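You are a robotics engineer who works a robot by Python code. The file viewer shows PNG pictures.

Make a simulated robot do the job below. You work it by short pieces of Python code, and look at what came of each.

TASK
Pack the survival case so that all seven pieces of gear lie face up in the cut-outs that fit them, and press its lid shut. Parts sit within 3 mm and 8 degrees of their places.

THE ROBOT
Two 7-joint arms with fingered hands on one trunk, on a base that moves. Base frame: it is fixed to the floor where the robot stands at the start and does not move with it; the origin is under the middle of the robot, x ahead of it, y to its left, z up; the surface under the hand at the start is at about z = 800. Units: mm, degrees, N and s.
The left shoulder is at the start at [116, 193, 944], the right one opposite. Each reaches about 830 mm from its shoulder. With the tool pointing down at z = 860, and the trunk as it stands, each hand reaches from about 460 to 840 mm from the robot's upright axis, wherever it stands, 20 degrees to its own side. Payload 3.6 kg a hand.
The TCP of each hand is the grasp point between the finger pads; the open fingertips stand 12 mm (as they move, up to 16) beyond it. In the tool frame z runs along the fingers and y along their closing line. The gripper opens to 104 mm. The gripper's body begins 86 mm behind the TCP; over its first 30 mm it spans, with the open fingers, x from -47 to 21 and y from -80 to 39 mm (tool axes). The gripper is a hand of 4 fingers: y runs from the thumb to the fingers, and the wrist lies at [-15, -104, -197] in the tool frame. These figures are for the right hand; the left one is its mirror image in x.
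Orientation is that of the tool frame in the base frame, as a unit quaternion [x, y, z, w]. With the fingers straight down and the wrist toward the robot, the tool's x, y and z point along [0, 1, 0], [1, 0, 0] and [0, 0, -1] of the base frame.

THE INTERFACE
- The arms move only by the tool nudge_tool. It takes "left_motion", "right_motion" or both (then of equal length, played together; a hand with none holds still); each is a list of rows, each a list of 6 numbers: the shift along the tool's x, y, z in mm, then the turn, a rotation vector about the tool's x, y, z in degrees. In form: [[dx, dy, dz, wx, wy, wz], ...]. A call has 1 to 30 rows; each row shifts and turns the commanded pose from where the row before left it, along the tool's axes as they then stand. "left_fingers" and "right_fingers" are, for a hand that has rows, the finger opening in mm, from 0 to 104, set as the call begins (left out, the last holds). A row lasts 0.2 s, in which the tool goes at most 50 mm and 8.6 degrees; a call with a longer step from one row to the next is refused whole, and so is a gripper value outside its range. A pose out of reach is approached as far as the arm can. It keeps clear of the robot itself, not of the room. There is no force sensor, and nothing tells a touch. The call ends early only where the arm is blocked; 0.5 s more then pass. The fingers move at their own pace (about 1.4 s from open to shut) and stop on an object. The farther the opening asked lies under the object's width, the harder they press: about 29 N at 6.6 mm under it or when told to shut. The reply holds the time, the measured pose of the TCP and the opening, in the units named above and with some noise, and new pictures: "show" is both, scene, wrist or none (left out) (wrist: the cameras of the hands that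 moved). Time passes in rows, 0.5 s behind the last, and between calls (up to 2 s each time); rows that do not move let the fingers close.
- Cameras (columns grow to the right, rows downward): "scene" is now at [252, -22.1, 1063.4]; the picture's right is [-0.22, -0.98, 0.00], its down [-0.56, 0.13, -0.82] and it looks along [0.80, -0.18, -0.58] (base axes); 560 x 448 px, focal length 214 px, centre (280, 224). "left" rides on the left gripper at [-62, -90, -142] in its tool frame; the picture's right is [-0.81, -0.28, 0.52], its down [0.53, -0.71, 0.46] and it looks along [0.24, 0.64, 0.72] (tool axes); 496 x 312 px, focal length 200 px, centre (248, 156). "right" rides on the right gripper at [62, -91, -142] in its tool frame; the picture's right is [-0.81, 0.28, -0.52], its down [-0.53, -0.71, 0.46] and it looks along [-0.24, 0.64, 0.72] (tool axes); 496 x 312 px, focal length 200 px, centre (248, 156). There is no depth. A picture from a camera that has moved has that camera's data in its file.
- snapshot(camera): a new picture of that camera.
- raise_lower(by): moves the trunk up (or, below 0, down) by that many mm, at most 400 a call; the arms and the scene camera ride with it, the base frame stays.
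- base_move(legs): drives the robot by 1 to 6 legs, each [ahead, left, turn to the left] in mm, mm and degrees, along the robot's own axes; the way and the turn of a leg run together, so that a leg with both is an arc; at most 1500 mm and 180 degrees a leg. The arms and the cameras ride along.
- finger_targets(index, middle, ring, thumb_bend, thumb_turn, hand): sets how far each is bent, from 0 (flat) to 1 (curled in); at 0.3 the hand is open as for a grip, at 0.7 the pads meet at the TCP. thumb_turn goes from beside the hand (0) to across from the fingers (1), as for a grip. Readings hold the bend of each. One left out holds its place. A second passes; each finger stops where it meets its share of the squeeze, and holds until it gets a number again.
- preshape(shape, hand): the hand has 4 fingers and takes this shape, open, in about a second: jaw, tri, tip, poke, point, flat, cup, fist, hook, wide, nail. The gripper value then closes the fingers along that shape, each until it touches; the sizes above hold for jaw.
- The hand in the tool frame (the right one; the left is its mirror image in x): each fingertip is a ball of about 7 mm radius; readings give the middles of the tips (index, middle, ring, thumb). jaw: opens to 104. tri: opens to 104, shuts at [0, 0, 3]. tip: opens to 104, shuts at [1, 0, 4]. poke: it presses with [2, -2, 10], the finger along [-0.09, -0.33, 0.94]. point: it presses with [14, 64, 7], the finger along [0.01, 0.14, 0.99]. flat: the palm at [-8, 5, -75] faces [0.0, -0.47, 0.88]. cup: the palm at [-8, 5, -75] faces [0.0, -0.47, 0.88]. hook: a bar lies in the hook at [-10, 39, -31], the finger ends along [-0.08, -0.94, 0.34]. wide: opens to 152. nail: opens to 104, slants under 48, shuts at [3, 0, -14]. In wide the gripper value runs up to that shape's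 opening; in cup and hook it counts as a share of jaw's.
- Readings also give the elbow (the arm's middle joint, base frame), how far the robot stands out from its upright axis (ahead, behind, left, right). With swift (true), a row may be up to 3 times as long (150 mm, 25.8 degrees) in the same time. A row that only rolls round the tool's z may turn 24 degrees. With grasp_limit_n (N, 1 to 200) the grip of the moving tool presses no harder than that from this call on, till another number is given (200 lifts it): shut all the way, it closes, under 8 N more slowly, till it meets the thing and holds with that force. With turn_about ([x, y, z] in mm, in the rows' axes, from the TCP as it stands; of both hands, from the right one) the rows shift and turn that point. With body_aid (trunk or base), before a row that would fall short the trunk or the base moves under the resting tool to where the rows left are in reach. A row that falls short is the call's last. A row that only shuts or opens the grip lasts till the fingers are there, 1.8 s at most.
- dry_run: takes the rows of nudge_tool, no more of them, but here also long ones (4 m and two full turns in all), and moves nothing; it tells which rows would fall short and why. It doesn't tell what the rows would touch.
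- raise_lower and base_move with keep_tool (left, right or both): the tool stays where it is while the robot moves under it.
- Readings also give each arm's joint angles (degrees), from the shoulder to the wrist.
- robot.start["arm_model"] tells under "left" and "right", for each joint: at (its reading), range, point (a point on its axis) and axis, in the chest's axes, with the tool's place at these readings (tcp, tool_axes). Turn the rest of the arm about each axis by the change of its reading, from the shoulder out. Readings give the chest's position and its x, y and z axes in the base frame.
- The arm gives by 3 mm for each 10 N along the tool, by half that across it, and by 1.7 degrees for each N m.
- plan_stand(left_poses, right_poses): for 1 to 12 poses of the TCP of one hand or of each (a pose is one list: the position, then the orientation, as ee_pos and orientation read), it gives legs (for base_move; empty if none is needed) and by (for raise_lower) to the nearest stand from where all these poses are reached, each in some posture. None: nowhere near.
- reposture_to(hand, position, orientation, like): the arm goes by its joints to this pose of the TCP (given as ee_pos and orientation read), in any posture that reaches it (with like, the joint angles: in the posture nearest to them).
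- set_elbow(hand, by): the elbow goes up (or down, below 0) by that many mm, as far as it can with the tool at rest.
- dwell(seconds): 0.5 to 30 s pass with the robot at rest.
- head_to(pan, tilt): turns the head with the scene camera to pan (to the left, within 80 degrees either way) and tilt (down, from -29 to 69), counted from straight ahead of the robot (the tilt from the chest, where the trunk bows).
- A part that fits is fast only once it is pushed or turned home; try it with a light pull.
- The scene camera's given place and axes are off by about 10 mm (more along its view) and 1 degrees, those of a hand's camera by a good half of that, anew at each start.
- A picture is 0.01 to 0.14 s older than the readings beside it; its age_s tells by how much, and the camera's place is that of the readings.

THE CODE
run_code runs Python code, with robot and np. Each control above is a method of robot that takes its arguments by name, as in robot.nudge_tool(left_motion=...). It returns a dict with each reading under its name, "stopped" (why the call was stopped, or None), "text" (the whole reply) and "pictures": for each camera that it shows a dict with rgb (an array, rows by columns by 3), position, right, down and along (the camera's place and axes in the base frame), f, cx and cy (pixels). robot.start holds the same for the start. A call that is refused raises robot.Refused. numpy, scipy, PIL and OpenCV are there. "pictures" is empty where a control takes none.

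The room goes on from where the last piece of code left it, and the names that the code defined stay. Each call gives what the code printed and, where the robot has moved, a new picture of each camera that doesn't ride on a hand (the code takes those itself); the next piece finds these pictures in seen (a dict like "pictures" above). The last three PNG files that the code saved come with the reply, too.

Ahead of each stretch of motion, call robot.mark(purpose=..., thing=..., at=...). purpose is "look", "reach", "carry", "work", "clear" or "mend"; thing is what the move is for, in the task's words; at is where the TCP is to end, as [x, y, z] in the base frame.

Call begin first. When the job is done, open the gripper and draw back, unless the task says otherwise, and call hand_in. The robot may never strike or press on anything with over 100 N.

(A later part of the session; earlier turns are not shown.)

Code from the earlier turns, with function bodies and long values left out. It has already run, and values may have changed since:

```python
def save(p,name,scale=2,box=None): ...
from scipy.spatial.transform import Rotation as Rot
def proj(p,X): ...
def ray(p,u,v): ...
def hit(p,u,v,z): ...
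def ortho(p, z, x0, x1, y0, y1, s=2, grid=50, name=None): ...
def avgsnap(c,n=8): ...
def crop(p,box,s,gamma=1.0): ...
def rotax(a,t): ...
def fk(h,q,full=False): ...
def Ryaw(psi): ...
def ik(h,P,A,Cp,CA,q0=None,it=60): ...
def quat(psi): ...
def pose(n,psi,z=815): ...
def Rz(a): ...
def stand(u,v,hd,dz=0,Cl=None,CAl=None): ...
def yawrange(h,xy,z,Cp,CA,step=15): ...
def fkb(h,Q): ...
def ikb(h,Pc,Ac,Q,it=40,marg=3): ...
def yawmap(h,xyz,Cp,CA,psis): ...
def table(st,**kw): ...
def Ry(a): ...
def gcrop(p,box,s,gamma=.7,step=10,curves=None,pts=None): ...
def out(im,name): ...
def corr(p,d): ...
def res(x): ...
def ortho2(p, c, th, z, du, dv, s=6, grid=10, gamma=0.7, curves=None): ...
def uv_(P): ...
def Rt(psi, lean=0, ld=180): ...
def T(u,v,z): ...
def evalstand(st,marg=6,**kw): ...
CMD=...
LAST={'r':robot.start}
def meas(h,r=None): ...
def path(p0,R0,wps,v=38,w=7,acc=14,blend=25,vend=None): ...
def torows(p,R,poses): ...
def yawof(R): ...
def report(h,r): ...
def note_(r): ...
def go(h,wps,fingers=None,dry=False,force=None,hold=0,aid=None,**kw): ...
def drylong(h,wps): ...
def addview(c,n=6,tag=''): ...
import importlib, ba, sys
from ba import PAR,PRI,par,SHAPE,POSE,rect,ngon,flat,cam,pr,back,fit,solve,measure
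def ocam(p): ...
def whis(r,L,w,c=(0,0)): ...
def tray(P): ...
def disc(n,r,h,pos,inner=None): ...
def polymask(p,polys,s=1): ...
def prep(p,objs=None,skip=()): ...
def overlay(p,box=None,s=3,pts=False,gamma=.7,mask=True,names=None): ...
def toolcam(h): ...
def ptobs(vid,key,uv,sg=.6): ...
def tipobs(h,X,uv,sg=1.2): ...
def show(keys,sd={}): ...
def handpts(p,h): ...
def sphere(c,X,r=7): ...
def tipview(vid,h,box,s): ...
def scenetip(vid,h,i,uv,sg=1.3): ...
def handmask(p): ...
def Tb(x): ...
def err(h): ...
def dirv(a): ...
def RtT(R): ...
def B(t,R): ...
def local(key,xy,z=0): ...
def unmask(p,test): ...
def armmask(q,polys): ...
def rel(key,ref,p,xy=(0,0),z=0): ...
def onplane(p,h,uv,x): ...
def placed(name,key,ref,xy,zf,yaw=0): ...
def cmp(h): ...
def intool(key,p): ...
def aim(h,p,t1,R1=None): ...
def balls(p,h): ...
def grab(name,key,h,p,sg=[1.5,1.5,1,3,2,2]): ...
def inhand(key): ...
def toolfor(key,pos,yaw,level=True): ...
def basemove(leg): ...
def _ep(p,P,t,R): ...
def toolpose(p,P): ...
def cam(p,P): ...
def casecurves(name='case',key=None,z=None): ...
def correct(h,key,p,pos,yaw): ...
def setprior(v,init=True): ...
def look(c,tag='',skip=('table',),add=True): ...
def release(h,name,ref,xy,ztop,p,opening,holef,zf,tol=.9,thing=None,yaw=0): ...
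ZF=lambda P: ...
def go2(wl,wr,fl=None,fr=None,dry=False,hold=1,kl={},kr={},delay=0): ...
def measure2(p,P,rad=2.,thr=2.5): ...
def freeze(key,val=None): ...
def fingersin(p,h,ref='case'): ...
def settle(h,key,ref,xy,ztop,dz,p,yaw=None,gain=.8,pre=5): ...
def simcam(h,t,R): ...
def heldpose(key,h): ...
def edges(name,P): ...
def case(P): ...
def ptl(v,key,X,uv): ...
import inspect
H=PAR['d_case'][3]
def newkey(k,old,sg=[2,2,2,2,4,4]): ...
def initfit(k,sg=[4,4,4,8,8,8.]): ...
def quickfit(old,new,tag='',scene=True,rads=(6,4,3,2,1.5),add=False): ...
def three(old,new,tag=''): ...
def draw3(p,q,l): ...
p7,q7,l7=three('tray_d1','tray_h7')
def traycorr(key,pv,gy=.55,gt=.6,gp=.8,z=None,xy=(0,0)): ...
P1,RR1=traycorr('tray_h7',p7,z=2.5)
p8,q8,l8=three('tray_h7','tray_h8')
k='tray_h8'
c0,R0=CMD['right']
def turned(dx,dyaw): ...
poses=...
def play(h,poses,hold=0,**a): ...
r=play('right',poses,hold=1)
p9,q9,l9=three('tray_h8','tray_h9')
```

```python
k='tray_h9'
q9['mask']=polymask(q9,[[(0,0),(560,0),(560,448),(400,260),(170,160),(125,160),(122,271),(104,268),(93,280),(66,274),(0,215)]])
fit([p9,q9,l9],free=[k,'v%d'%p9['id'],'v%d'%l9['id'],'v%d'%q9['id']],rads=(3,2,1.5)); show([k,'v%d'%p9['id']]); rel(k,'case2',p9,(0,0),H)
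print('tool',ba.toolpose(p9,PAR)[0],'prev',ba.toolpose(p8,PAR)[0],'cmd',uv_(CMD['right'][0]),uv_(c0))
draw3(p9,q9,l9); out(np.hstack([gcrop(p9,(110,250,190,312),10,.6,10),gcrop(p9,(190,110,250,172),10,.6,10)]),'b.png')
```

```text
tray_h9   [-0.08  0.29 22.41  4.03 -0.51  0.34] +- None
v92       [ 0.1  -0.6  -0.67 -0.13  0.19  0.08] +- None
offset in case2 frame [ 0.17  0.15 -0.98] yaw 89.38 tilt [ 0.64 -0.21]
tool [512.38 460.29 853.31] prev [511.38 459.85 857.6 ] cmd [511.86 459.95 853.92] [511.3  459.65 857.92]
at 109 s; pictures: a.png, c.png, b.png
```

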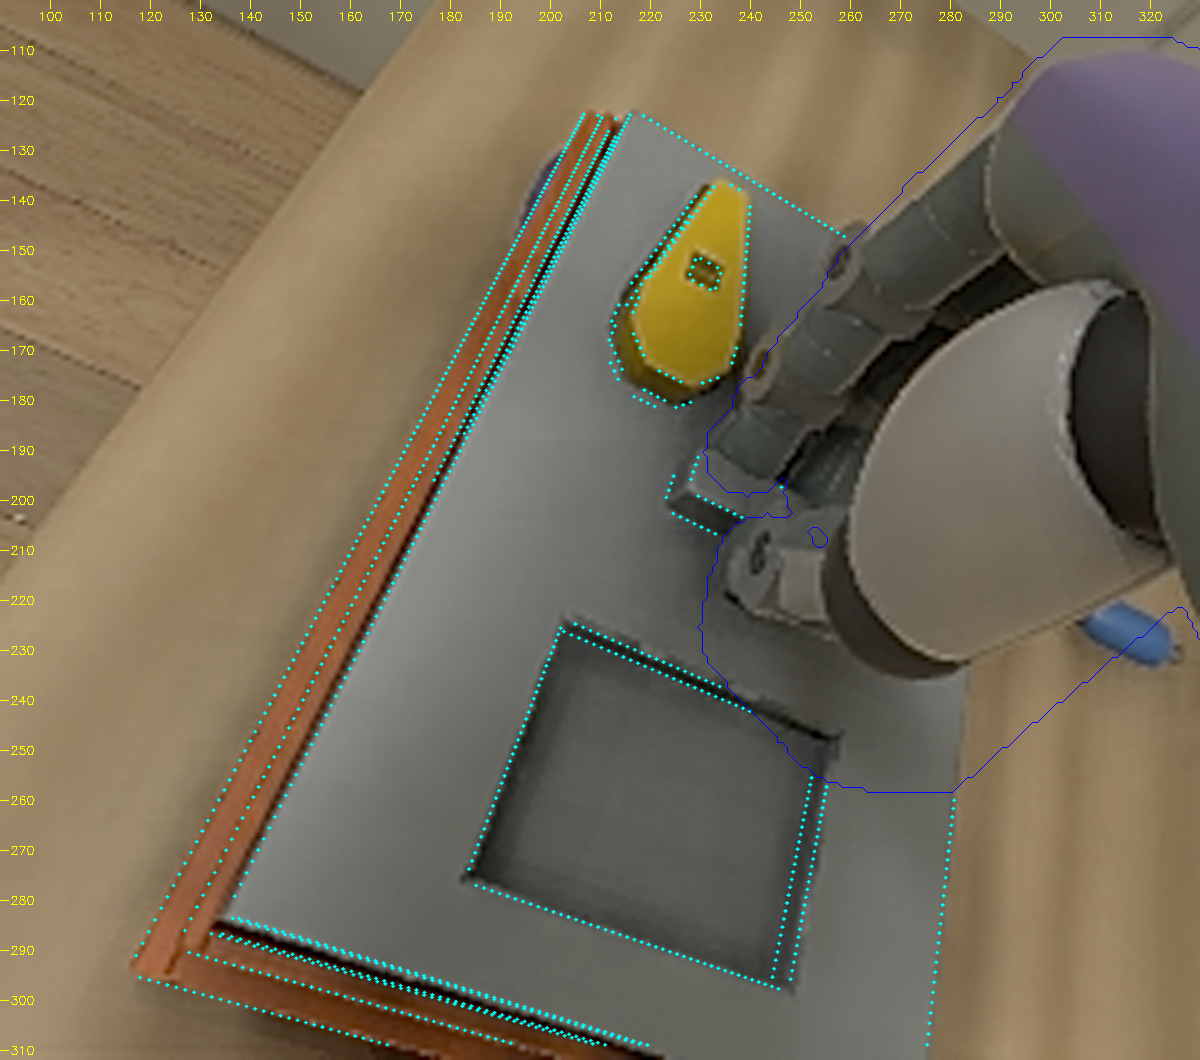

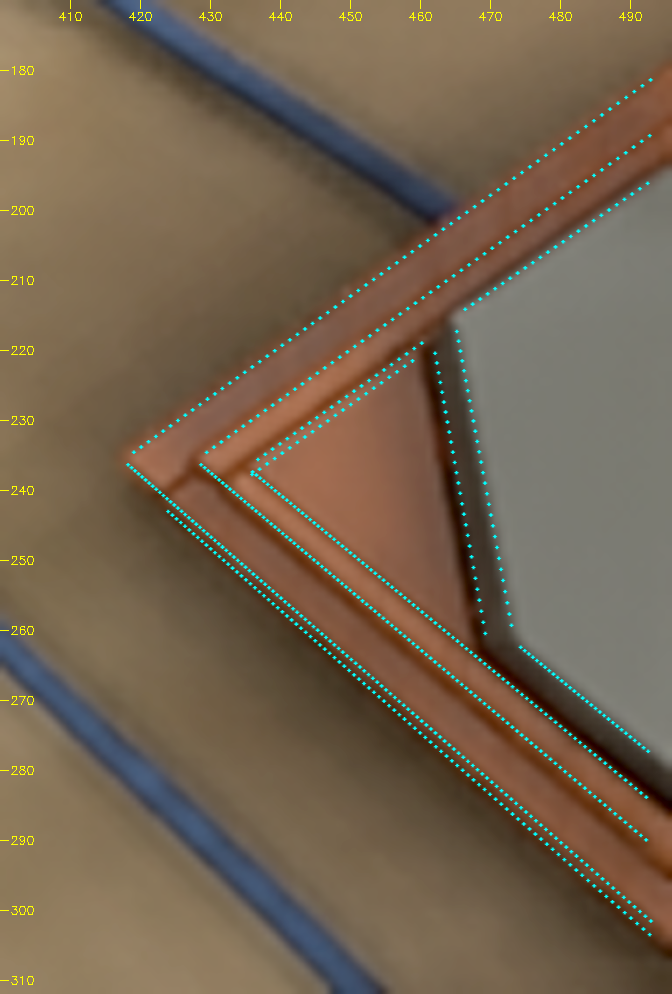

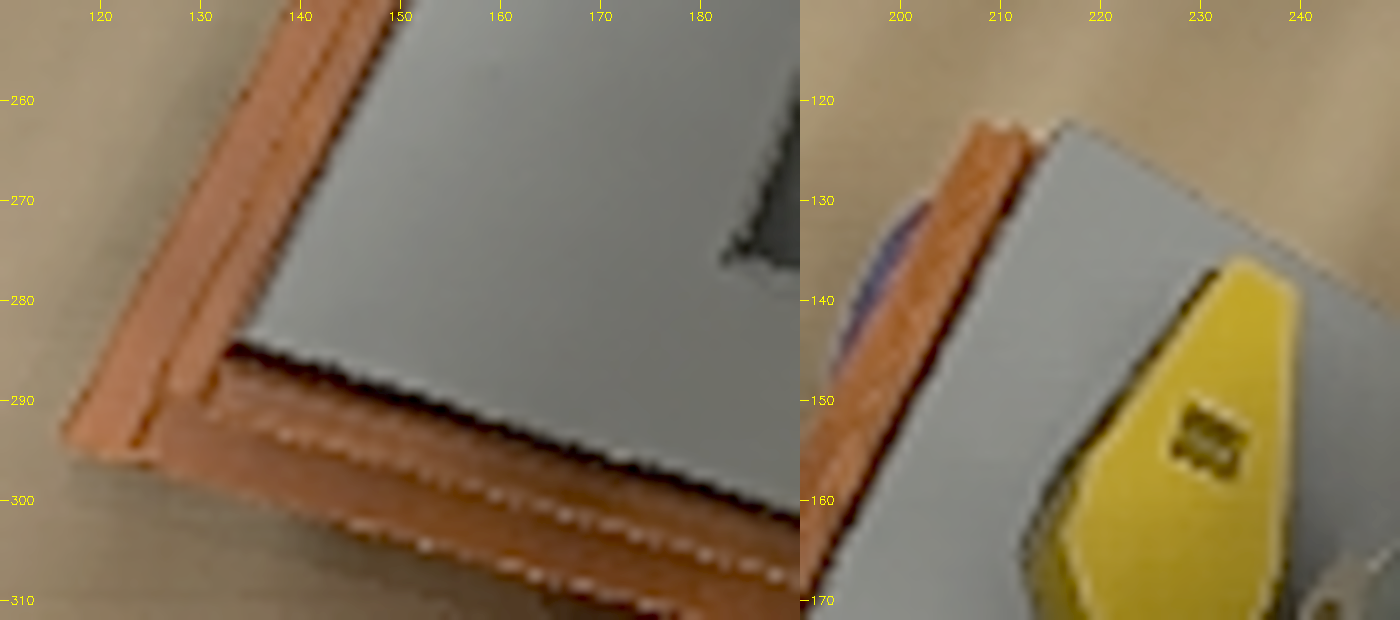

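```python
c0,R0=CMD['right']
poses=[turned([0,0,-1.0],.2),turned([0,0,-2.3],.4),turned([0,0,-3.6],.4),turned([0,0,-4.6],.4)]
r=play('right',poses,hold=0); print(r['right_fingertips'])
p10,q10,l10=three('tray_h9','tray_h10'); q10['mask']=q9['mask'].copy(); k='tray_h10'
fit([p10,q10,l10],free=[k,'v%d'%p10['id'],'v%d'%l10['id'],'v%d'%q10['id']],rads=(3,2,1.5)); show([k,'v%d'%p10['id']]); rel(k,'case2',p10,(0,0),H)
print('tool',ba.toolpose(p10,PAR)[0],'cmd',uv_(CMD['right'][0]))
draw3(p10,q10,l10)
```

```text
right t 110.5 uvz [511.2  461.13 849.4 ] yaw 85.0 err [-0.66  1.17  0.08] [ 0.11 -0.21 -0.07] open 1.7 elbow z 951.3 stopped None
[[8.2, 8.5, 3.6], [-8.2, 8.9, 4.8], [-25.2, -4.2, -66.3], [-1.3, -10.0, 2.5]]
tray_h10  [-0.61  0.25 23.    3.75 -1.39  1.16] +- None
v95       [ 0.03  0.28  0.67 -0.12  0.17 -0.14] +- None
offset in case2 frame [ 0.04  0.2  -5.59] yaw 89.35 tilt [-0.16  0.62]
tool [511.76 460.41 849.31] cmd [511.86 459.95 849.32]
at 111 s; pictures: scene, a.png, b.png, c.png
```

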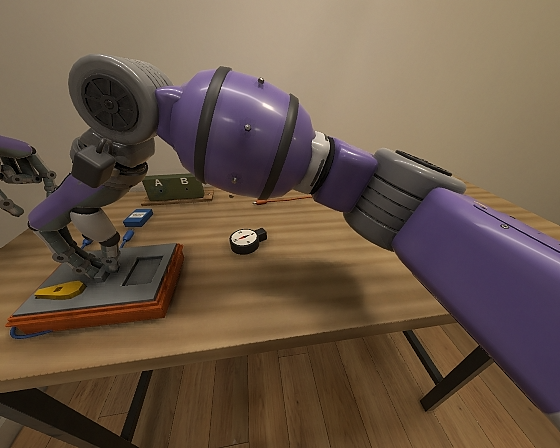

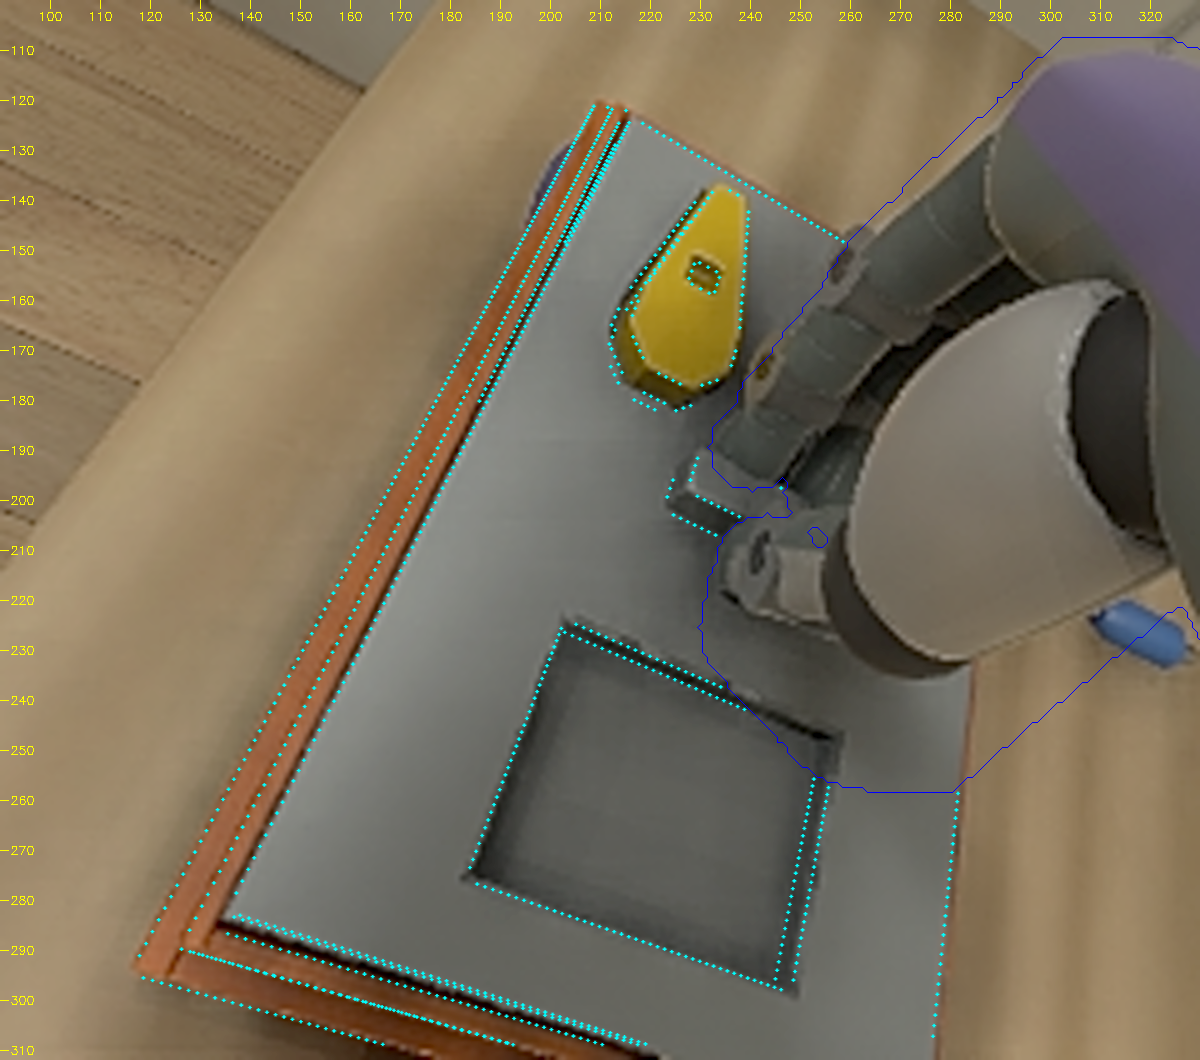

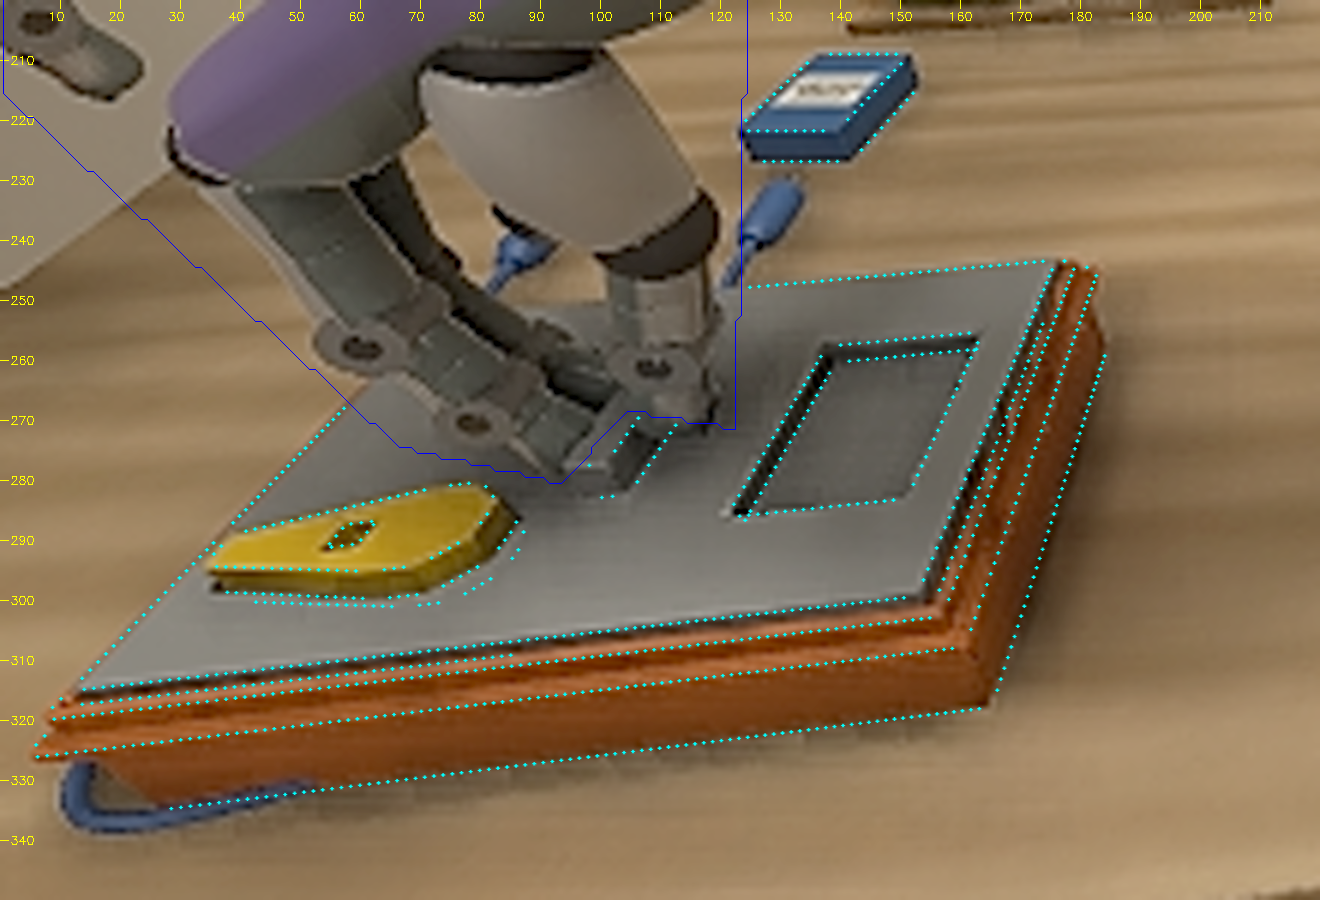

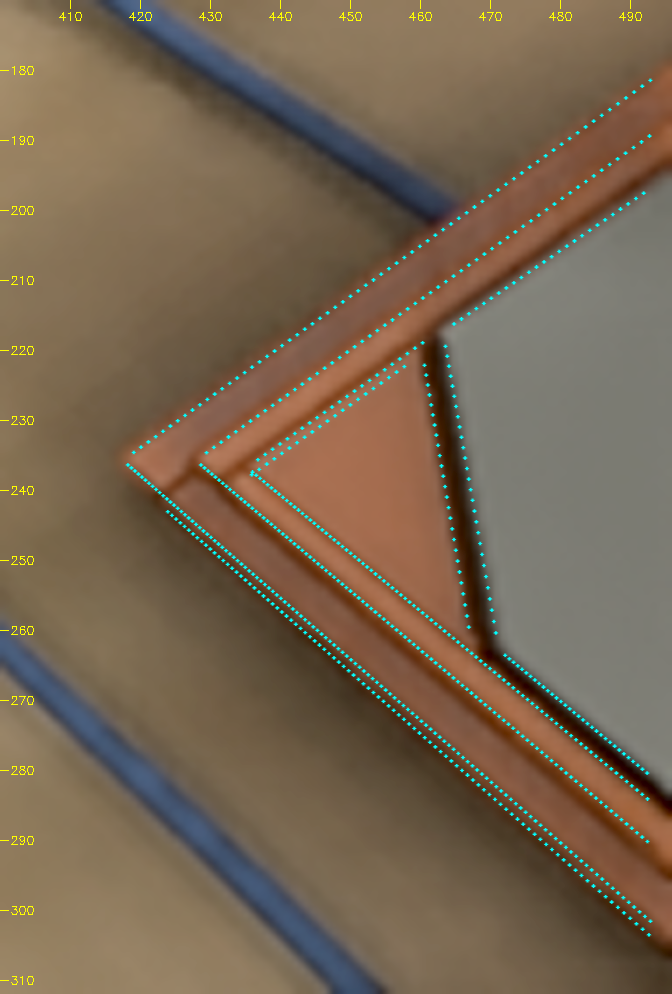

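```python
c0,R0=CMD['right']
poses=[turned([0,0,-1.4],.1),turned([0,0,-3.2],.2),turned([0,0,-4.8],.2),turned([0,0,-5.8],.2),turned([0,0,-6.4],.2)]
r=play('right',poses,hold=0); print(r['right_fingertips'])
p11,q11,l11=three('tray_h10','tray_h11'); q11['mask']=polymask(q11,[[(0,0),(560,0),(560,448),(400,260),(170,160),(127,160),(124,277),(106,275),(96,286),(68,280),(0,215)]]); k='tray_h11'
fit([p11,q11,l11],free=[k,'v%d'%p11['id'],'v%d'%l11['id'],'v%d'%q11['id']],rads=(3,2,1.5)); show([k,'v%d'%p11['id']]); rel(k,'case2',p11,(0,0),H)
print('tool',ba.toolpose(p11,PAR)[0],'cmd',uv_(CMD['right'][0]))
draw3(p11,q11,l11)
```

```text
right t 111.7 uvz [511.33 461.07 842.8 ] yaw 85.0 err [-0.53  1.12 -0.12] [ 0.22 -0.24 -0.27] open 1.7 elbow z 944.5 stopped None
[[8.2, 8.5, 3.6], [-8.2, 8.9, 4.8], [-25.2, -4.2, -66.3], [-1.3, -10.0, 2.5]]
tray_h11  [-0.57  0.35 22.3   3.46 -1.59  0.57] +- None
v98       [ 0.01 -0.79  0.68 -0.11  0.12  0.13] +- None
offset in case2 frame [ -0.19   0.5  -11.23] yaw 89.36 tilt [-0.47 -0.03]
tool [511.51 460.59 842.96] cmd [511.86 459.95 842.92]
at 112 s; pictures: scene, a.png, b.png, c.png
```

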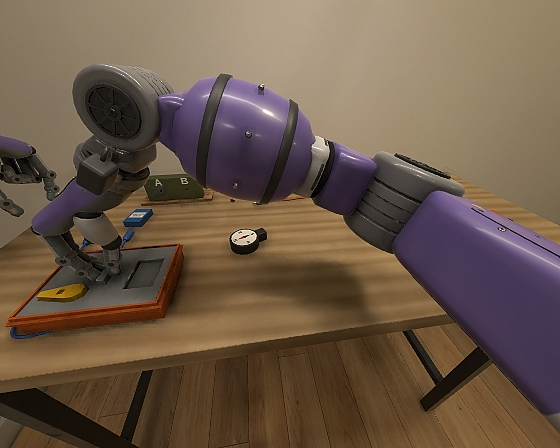

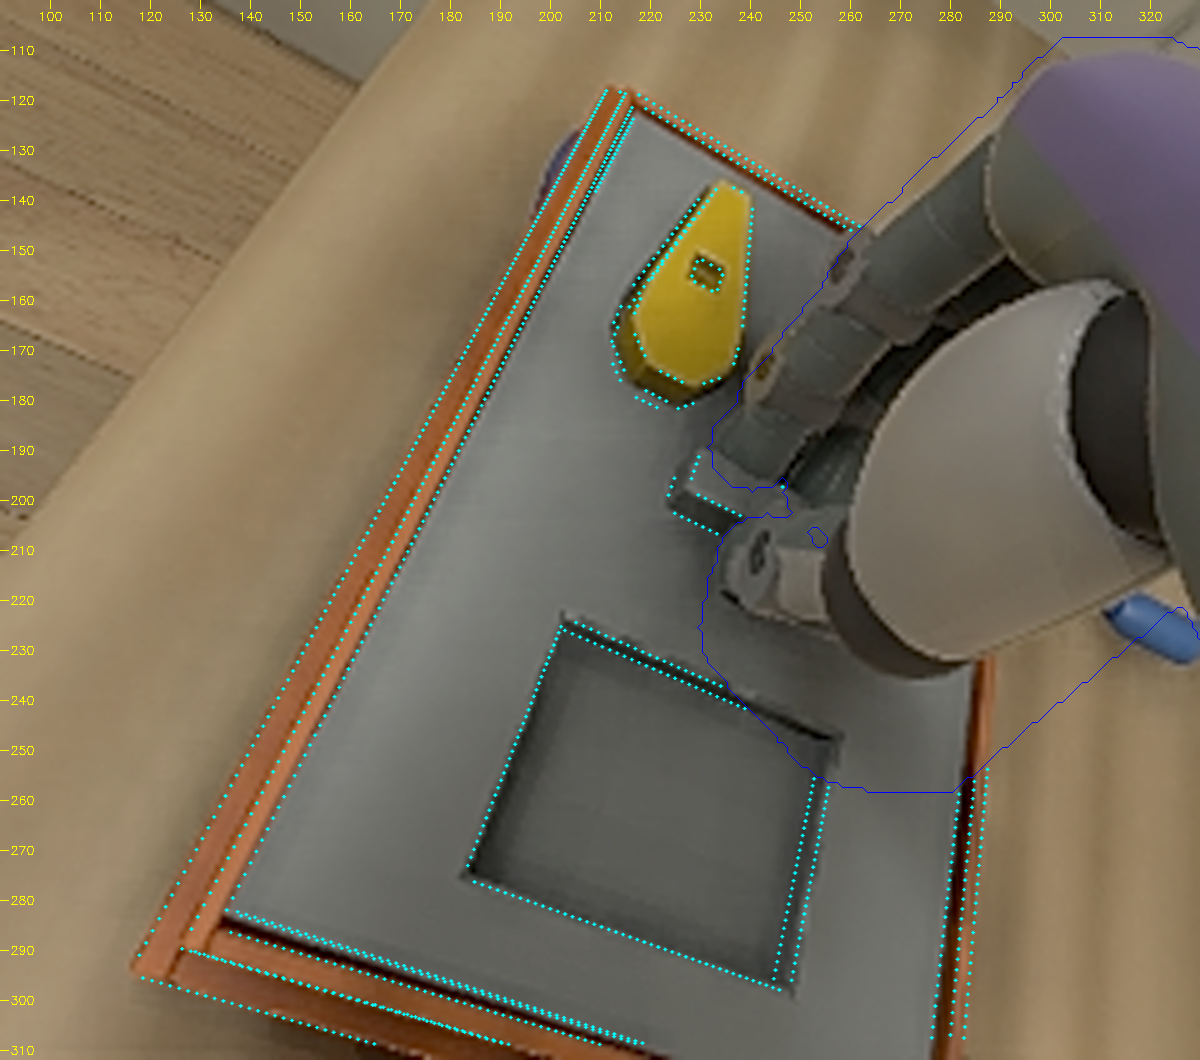

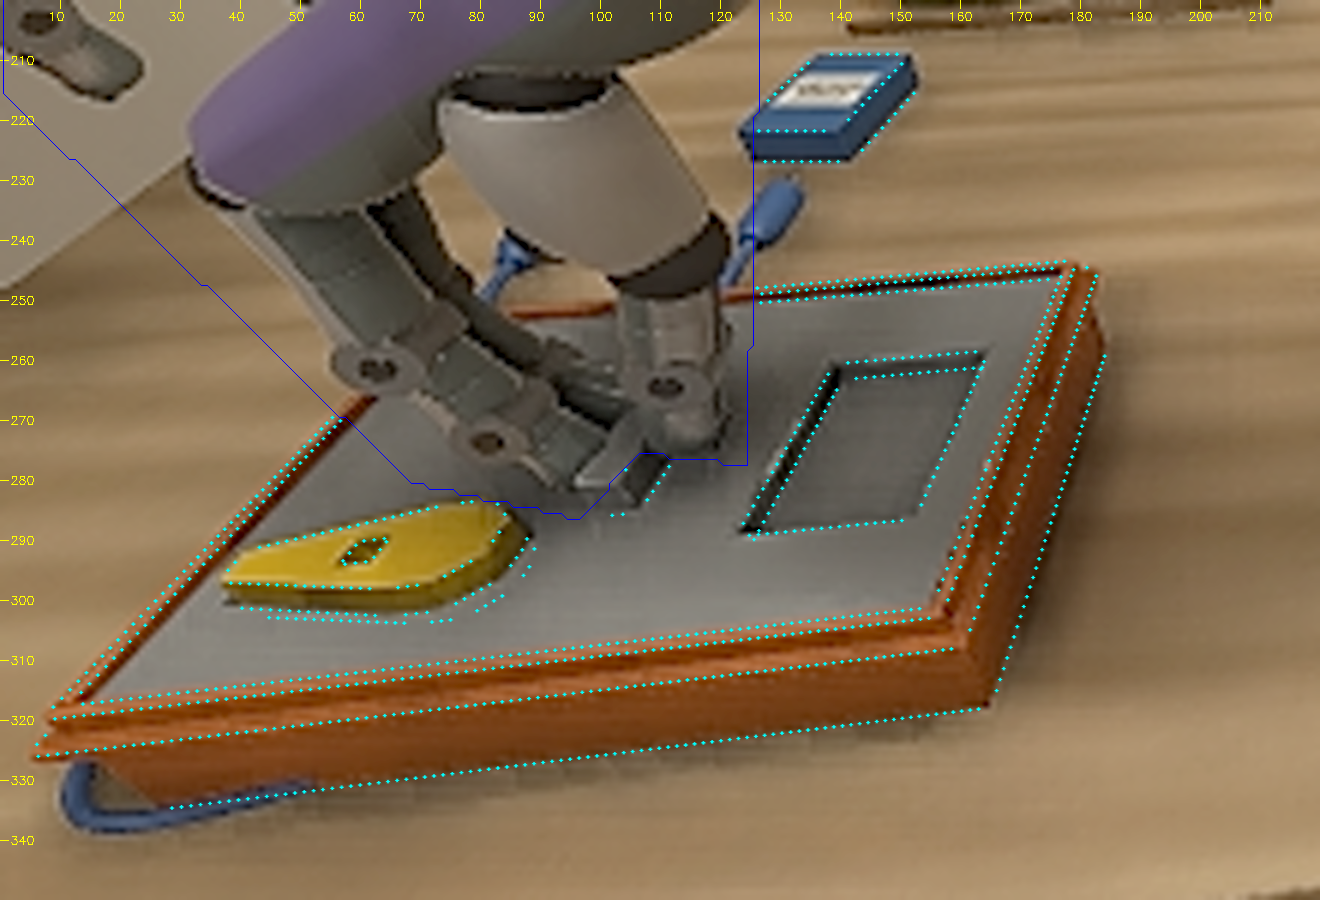

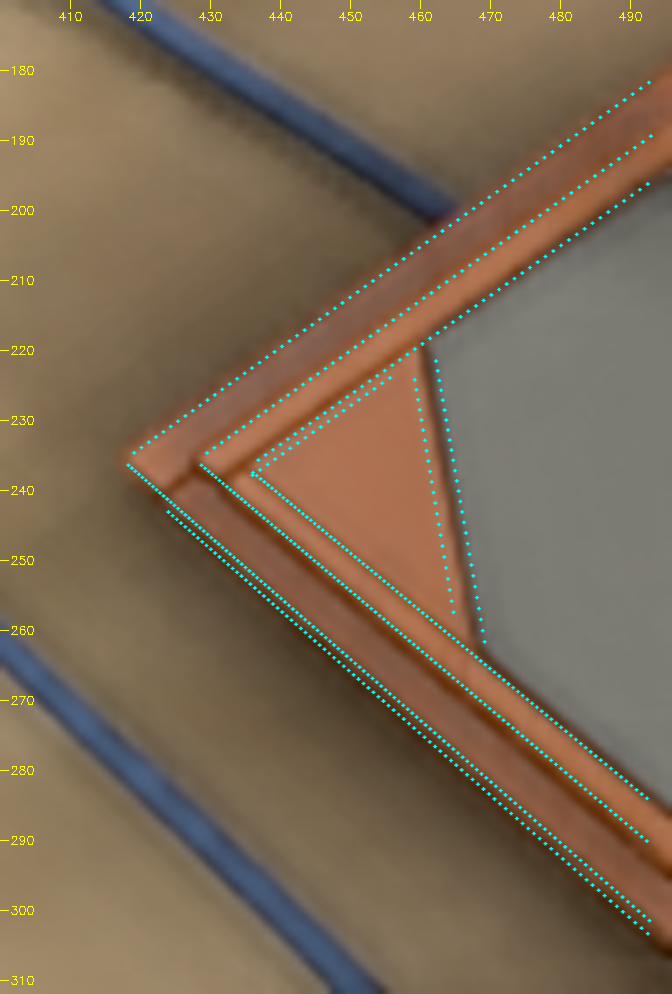

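```python
c0,R0=CMD['right']
robot.mark(purpose='clear',thing='upper tray',at=list(c0+[0,0,45]))
poses=[turned([0,0,0],0),turned([0,0,0.5],0),turned([0,0,3],0),turned([0,0,11],0),turned([0,0,24],0),turned([0,0,37],0),turned([0,0,45],0)]
r=play('right',poses,right_fingers=20); print(r['right_fingertips'])
placed('tray','tray_s','case',lambda P:(0,0),lambda P:P['d_case'][3]-11.3,89.4)
p12=look('right','tray seated'); q12=look('scene',''); l12=look('left','',add=False)
q12['mask']=polymask(q12,[[(0,0),(560,0),(560,448),(400,260),(170,160),(127,160),(120,262),(60,262),(0,215)]])
k='tray_s'
fit([p12,q12,l12],free=[k,'v%d'%p12['id'],'v%d'%l12['id'],'v%d'%q12['id']],rads=(3,2,1.5)); show([k,'v%d'%p12['id'],'wh_p']); rel(k,'case2',p12,(0,0),H)
draw3(p12,q12,l12)
```

```text
right t 114.4 uvz [510.47 460.52 887.2 ] yaw 85.0 err [-1.39  0.57 -0.72] [ 0.11 -0.21 -0.27] open 19.5 elbow z 970.5 stopped None
[[9.1, 17.5, 4.2], [-7.6, 17.3, 3.6], [-24.7, -7.0, -54.9], [-0.5, -17.6, 2.7]]
tray_s    [-0.19  0.25 89.42 -0.17  0.02 -0.2 ] +- None
v101      [ 0.12 -0.46 -1.22  0.07  0.08  0.07] +- None
wh_p      [-0.5  -0.48  1.04  0.16 -0.54  0.32] +- None
offset in case2 frame [ -0.19   0.25 -11.47] yaw 89.42 tilt [-0.2  -0.02]
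at 114 s; pictures: scene, a.png, b.png, c.png
```

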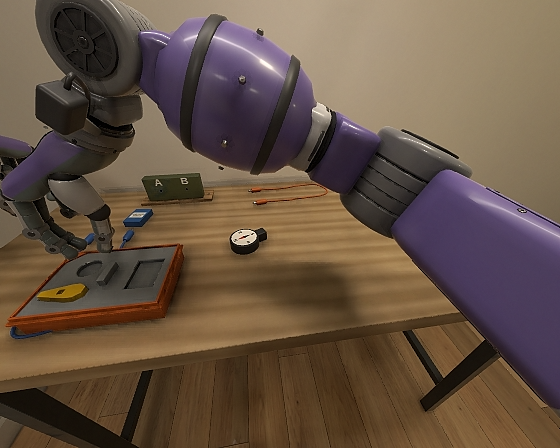

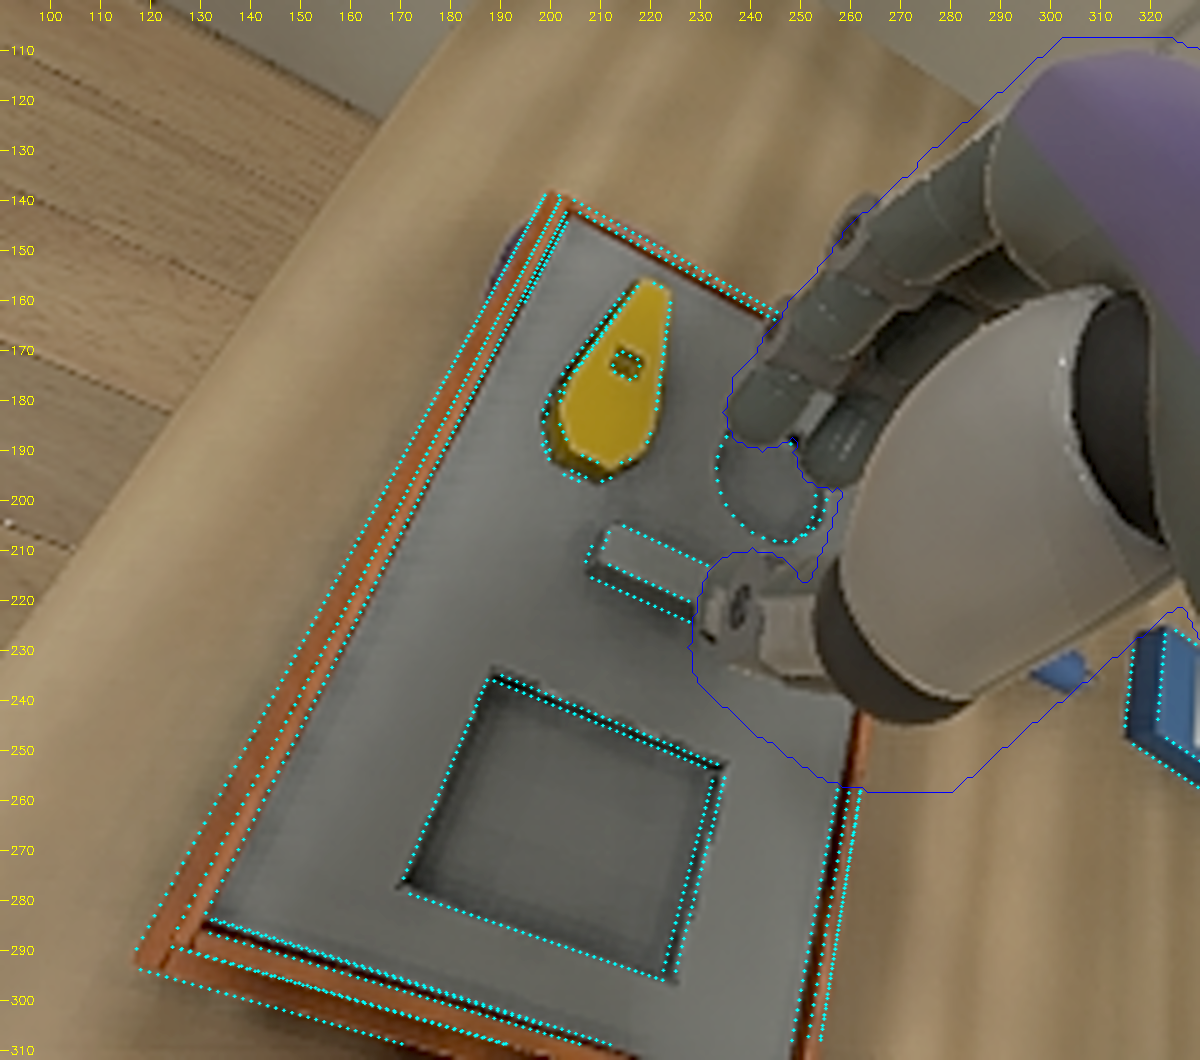

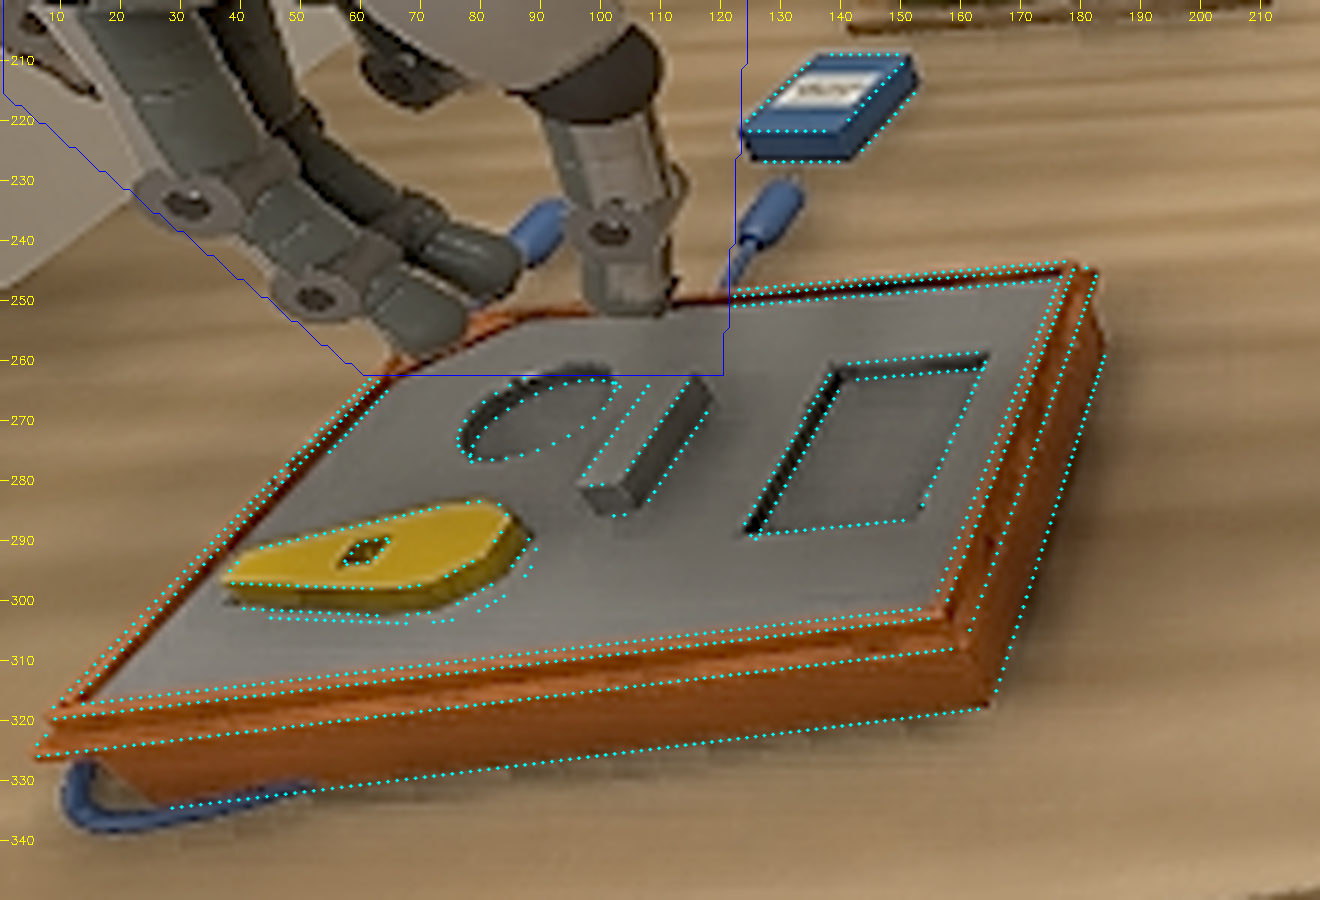

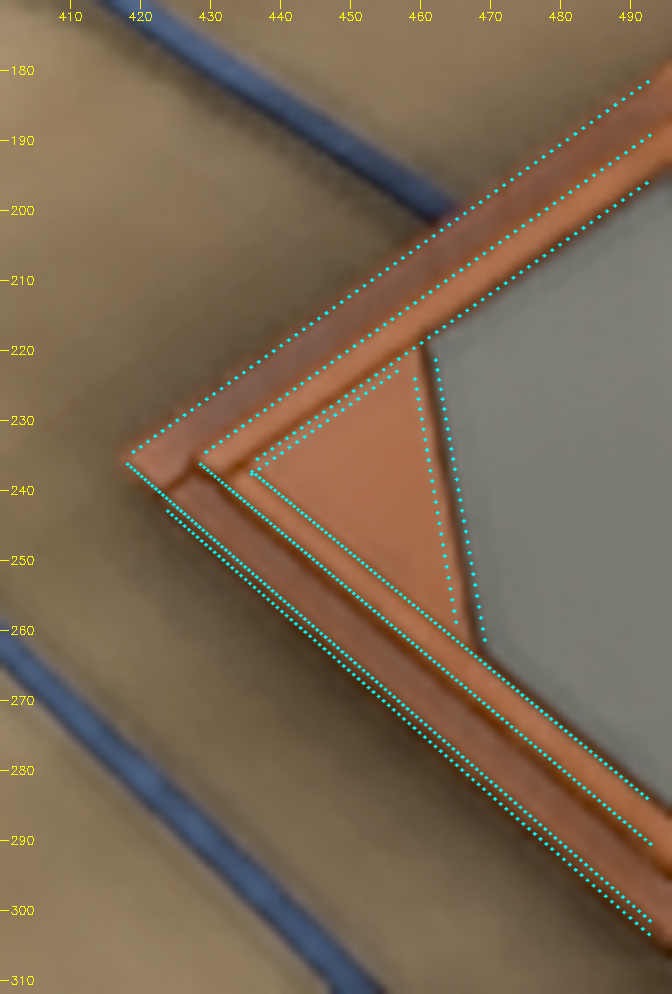

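```python
show(['comp','d_comp','box','d_box','d_panel','d_tco','d_tbx','d_tray','lid','d_lid','big','torch2','zt'])
print([k for k in PAR if 'panel' in k], uv_(CMD['left'][0]), yawof(CMD['left'][1]))
zt=PAR['zt'][0]
cu,cv_=PAR['comp'][:2]; bu,bv,by=PAR['box'][:3]
Rr=Rt(30); Rl=Rt(by)
wr=[(T(540,400,905),Rt(75)),(T(cu-25,cv_+50,890),Rt(35)),(T(cu,cv_,zt+14.5+32),Rr)]
wl=[(T(bu-6,bv+12,875),Rl),(T(bu,bv,zt+14.5+32),Rl)]
go2(wl,wr,dry=True,delay=5)
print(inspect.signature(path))
```

```text
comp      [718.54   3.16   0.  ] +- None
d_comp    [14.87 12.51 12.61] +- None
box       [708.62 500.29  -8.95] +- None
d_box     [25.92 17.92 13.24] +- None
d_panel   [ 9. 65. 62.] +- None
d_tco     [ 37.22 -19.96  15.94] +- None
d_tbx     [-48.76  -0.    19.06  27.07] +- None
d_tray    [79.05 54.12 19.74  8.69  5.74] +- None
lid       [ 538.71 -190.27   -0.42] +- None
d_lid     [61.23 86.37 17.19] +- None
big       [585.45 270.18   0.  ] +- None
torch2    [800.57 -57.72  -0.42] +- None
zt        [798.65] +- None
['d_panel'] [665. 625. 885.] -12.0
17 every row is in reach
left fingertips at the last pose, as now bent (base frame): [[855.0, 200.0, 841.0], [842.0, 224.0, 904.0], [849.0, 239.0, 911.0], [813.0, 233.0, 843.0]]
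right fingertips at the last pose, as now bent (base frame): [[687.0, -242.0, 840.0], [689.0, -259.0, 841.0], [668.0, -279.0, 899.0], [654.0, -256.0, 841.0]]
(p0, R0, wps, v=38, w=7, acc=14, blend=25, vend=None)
at 114 s; pictures: scene
```

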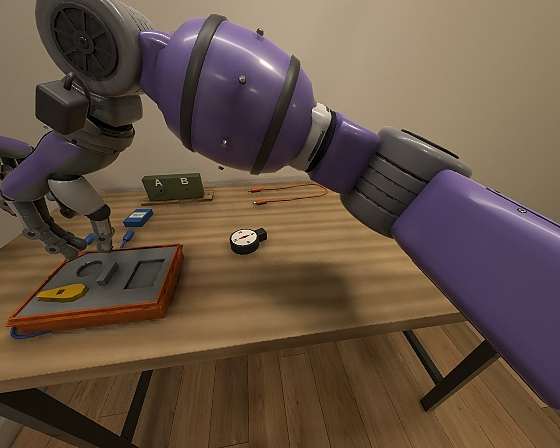

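```python
im=ortho2(ocam(l12),[735,500],0,zt+6,90,110,s=5)
out(im,'a.png'); out(gcrop(l12,(260,0,420,190),6,.7,10),'b.png')
C,Rc,f,c=cam(l12,PAR)
def ray(px):
    d=Rc@np.array([(px[0]-c[0])/f,(px[1]-c[1])/f,1]); return d
for nm,px,z in [('panel bottom front left',(302.5,98),zt+6),('panel bottom front right',(373.5,35.5),zt+6),('base front left',(297,110),zt+6),('base front right',(389.5,29.5),zt+6),('plug tip',(372,142),zt+6)]:
    d=ray(px); print(nm,C+d*(z-C[2])/d[2])
```

```text
panel bottom front left [785.96 497.55 804.65]
panel bottom front right [781.57 368.53 804.65]
base front left [775.16 516.99 804.65]
base front right [769.16 354.45 804.65]
plug tip [662.43 497.53 804.65]
at 114 s; pictures: a.png, b.png
```

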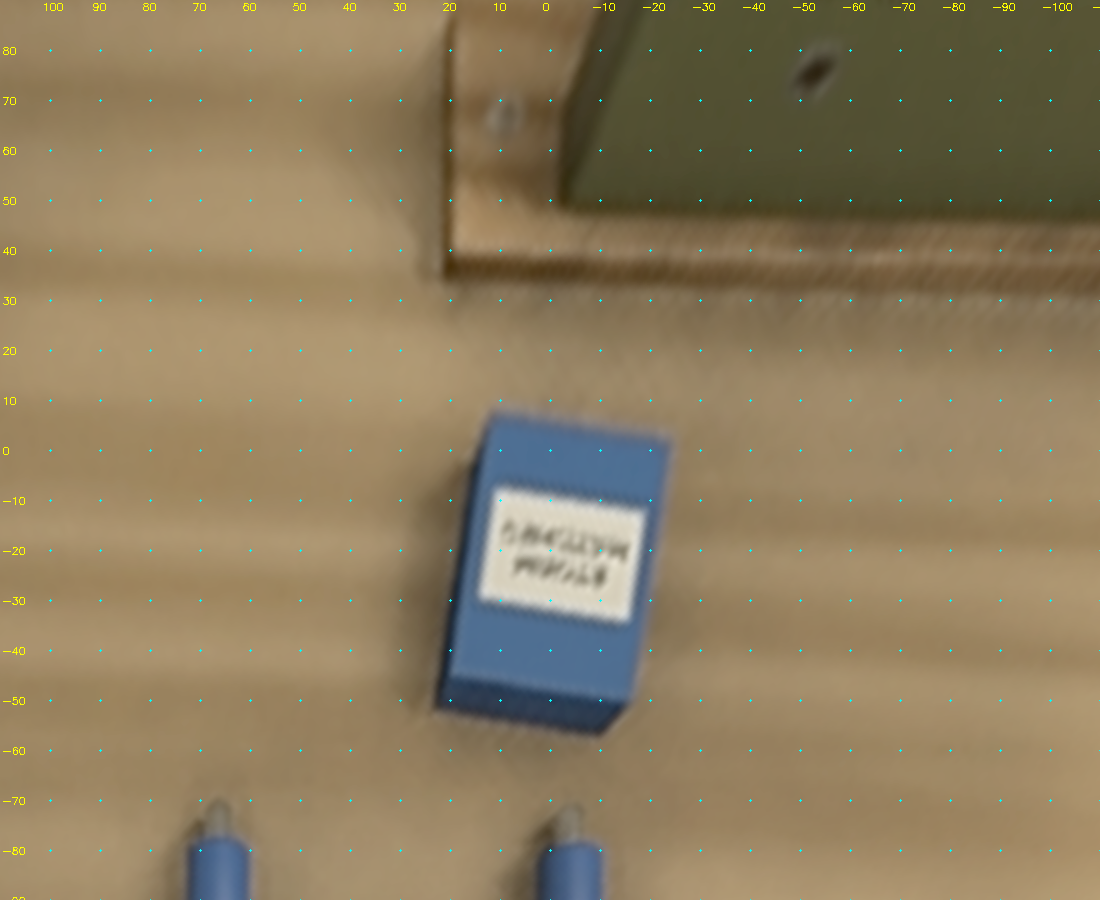

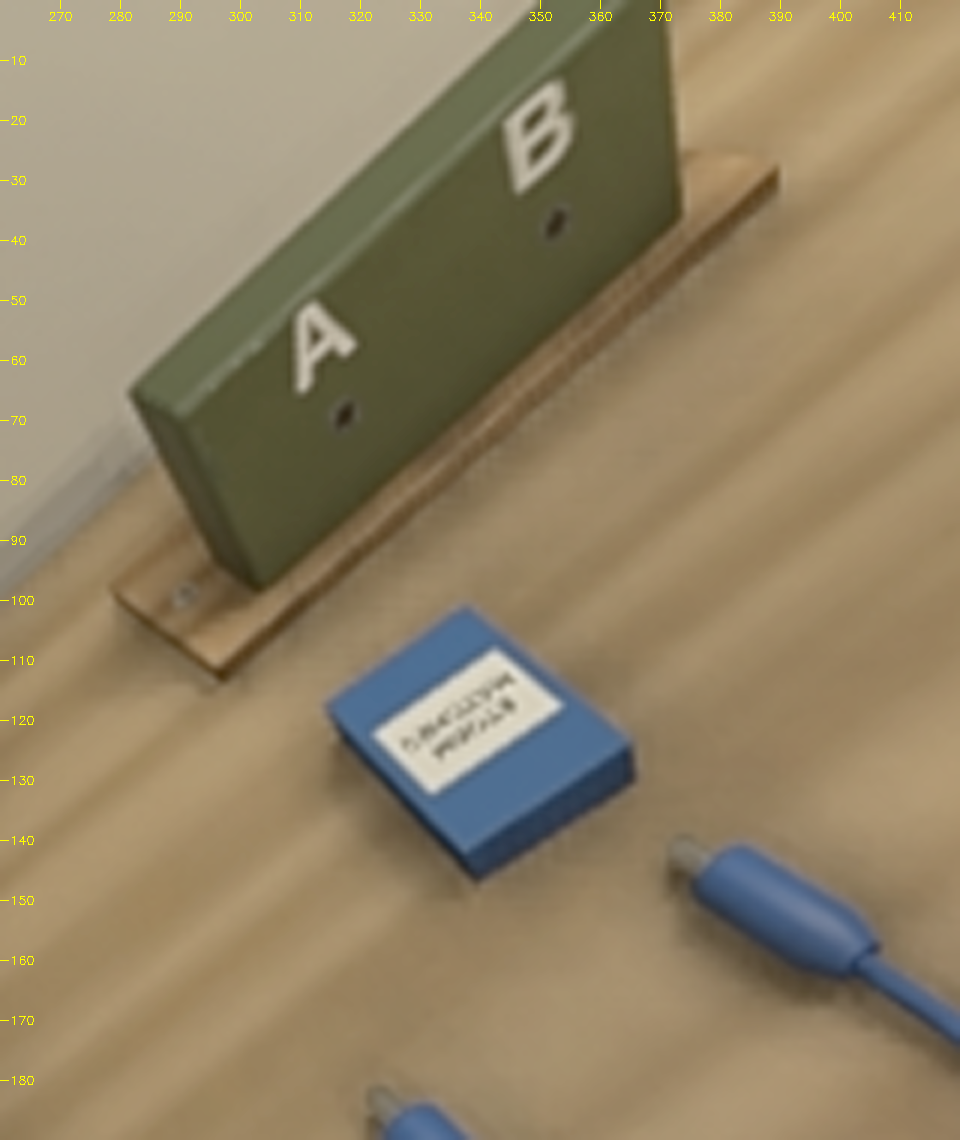

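```python
robot.mark(purpose='reach',thing='compass',at=list(T(cu,cv_,zt+14.5)))
r=note_(robot.preshape(shape='tip',hand='right')); print(r['right_shape'],r['right_opening'],r['stopped'])
bp=np.array([bu,bv,0])+Rz(by)@np.array([1.0,1.5,0])
wl=[(T(bp[0]-6,bp[1]+12,872),Rl),(T(bp[0],bp[1],zt+14.5+32),Rl)]
robot.mark(purpose='reach',thing='matchbox and compass',at=list(T(bp[0],bp[1],zt+14.5)))
r=go2(wl,wr,fl=63,fr=44,delay=6,kl=dict(v=25,acc=8))
print(r['left_shape'],r['left_fingertips'],r['right_fingertips'])
pL=look('left','over box'); pR=look('right','over comp')
out(overlay(pL,(150,60,400,300),s=4),'a.png'); out(overlay(pR,(120,100,340,300),s=5),'b.png')
```

```text
tip 103.0 None
left t 119.0 uvz [707.96 503.56 845.6 ] yaw -9.0 err [-1.88  1.94  0.45] [ 0.26  0.02 -0.05] open 62.4 elbow z 947.5 stopped None
right t 119.0 uvz [718.41   3.92 843.4 ] yaw 30.2 err [-0.13  0.76 -1.75] [ 0.41 -0.05  0.17] open 43.3 elbow z 938.5 stopped None
tip [[0.4, 38.4, 4.0], [8.5, -3.9, -47.5], [25.5, -6.6, -55.8], [0.3, -39.0, 2.4]] [[0.0, 29.3, 4.6], [-7.6, -3.9, -47.1], [-24.7, -7.0, -54.9], [0.0, -30.3, 3.3]]
at 119 s; pictures: scene, a.png, b.png
```

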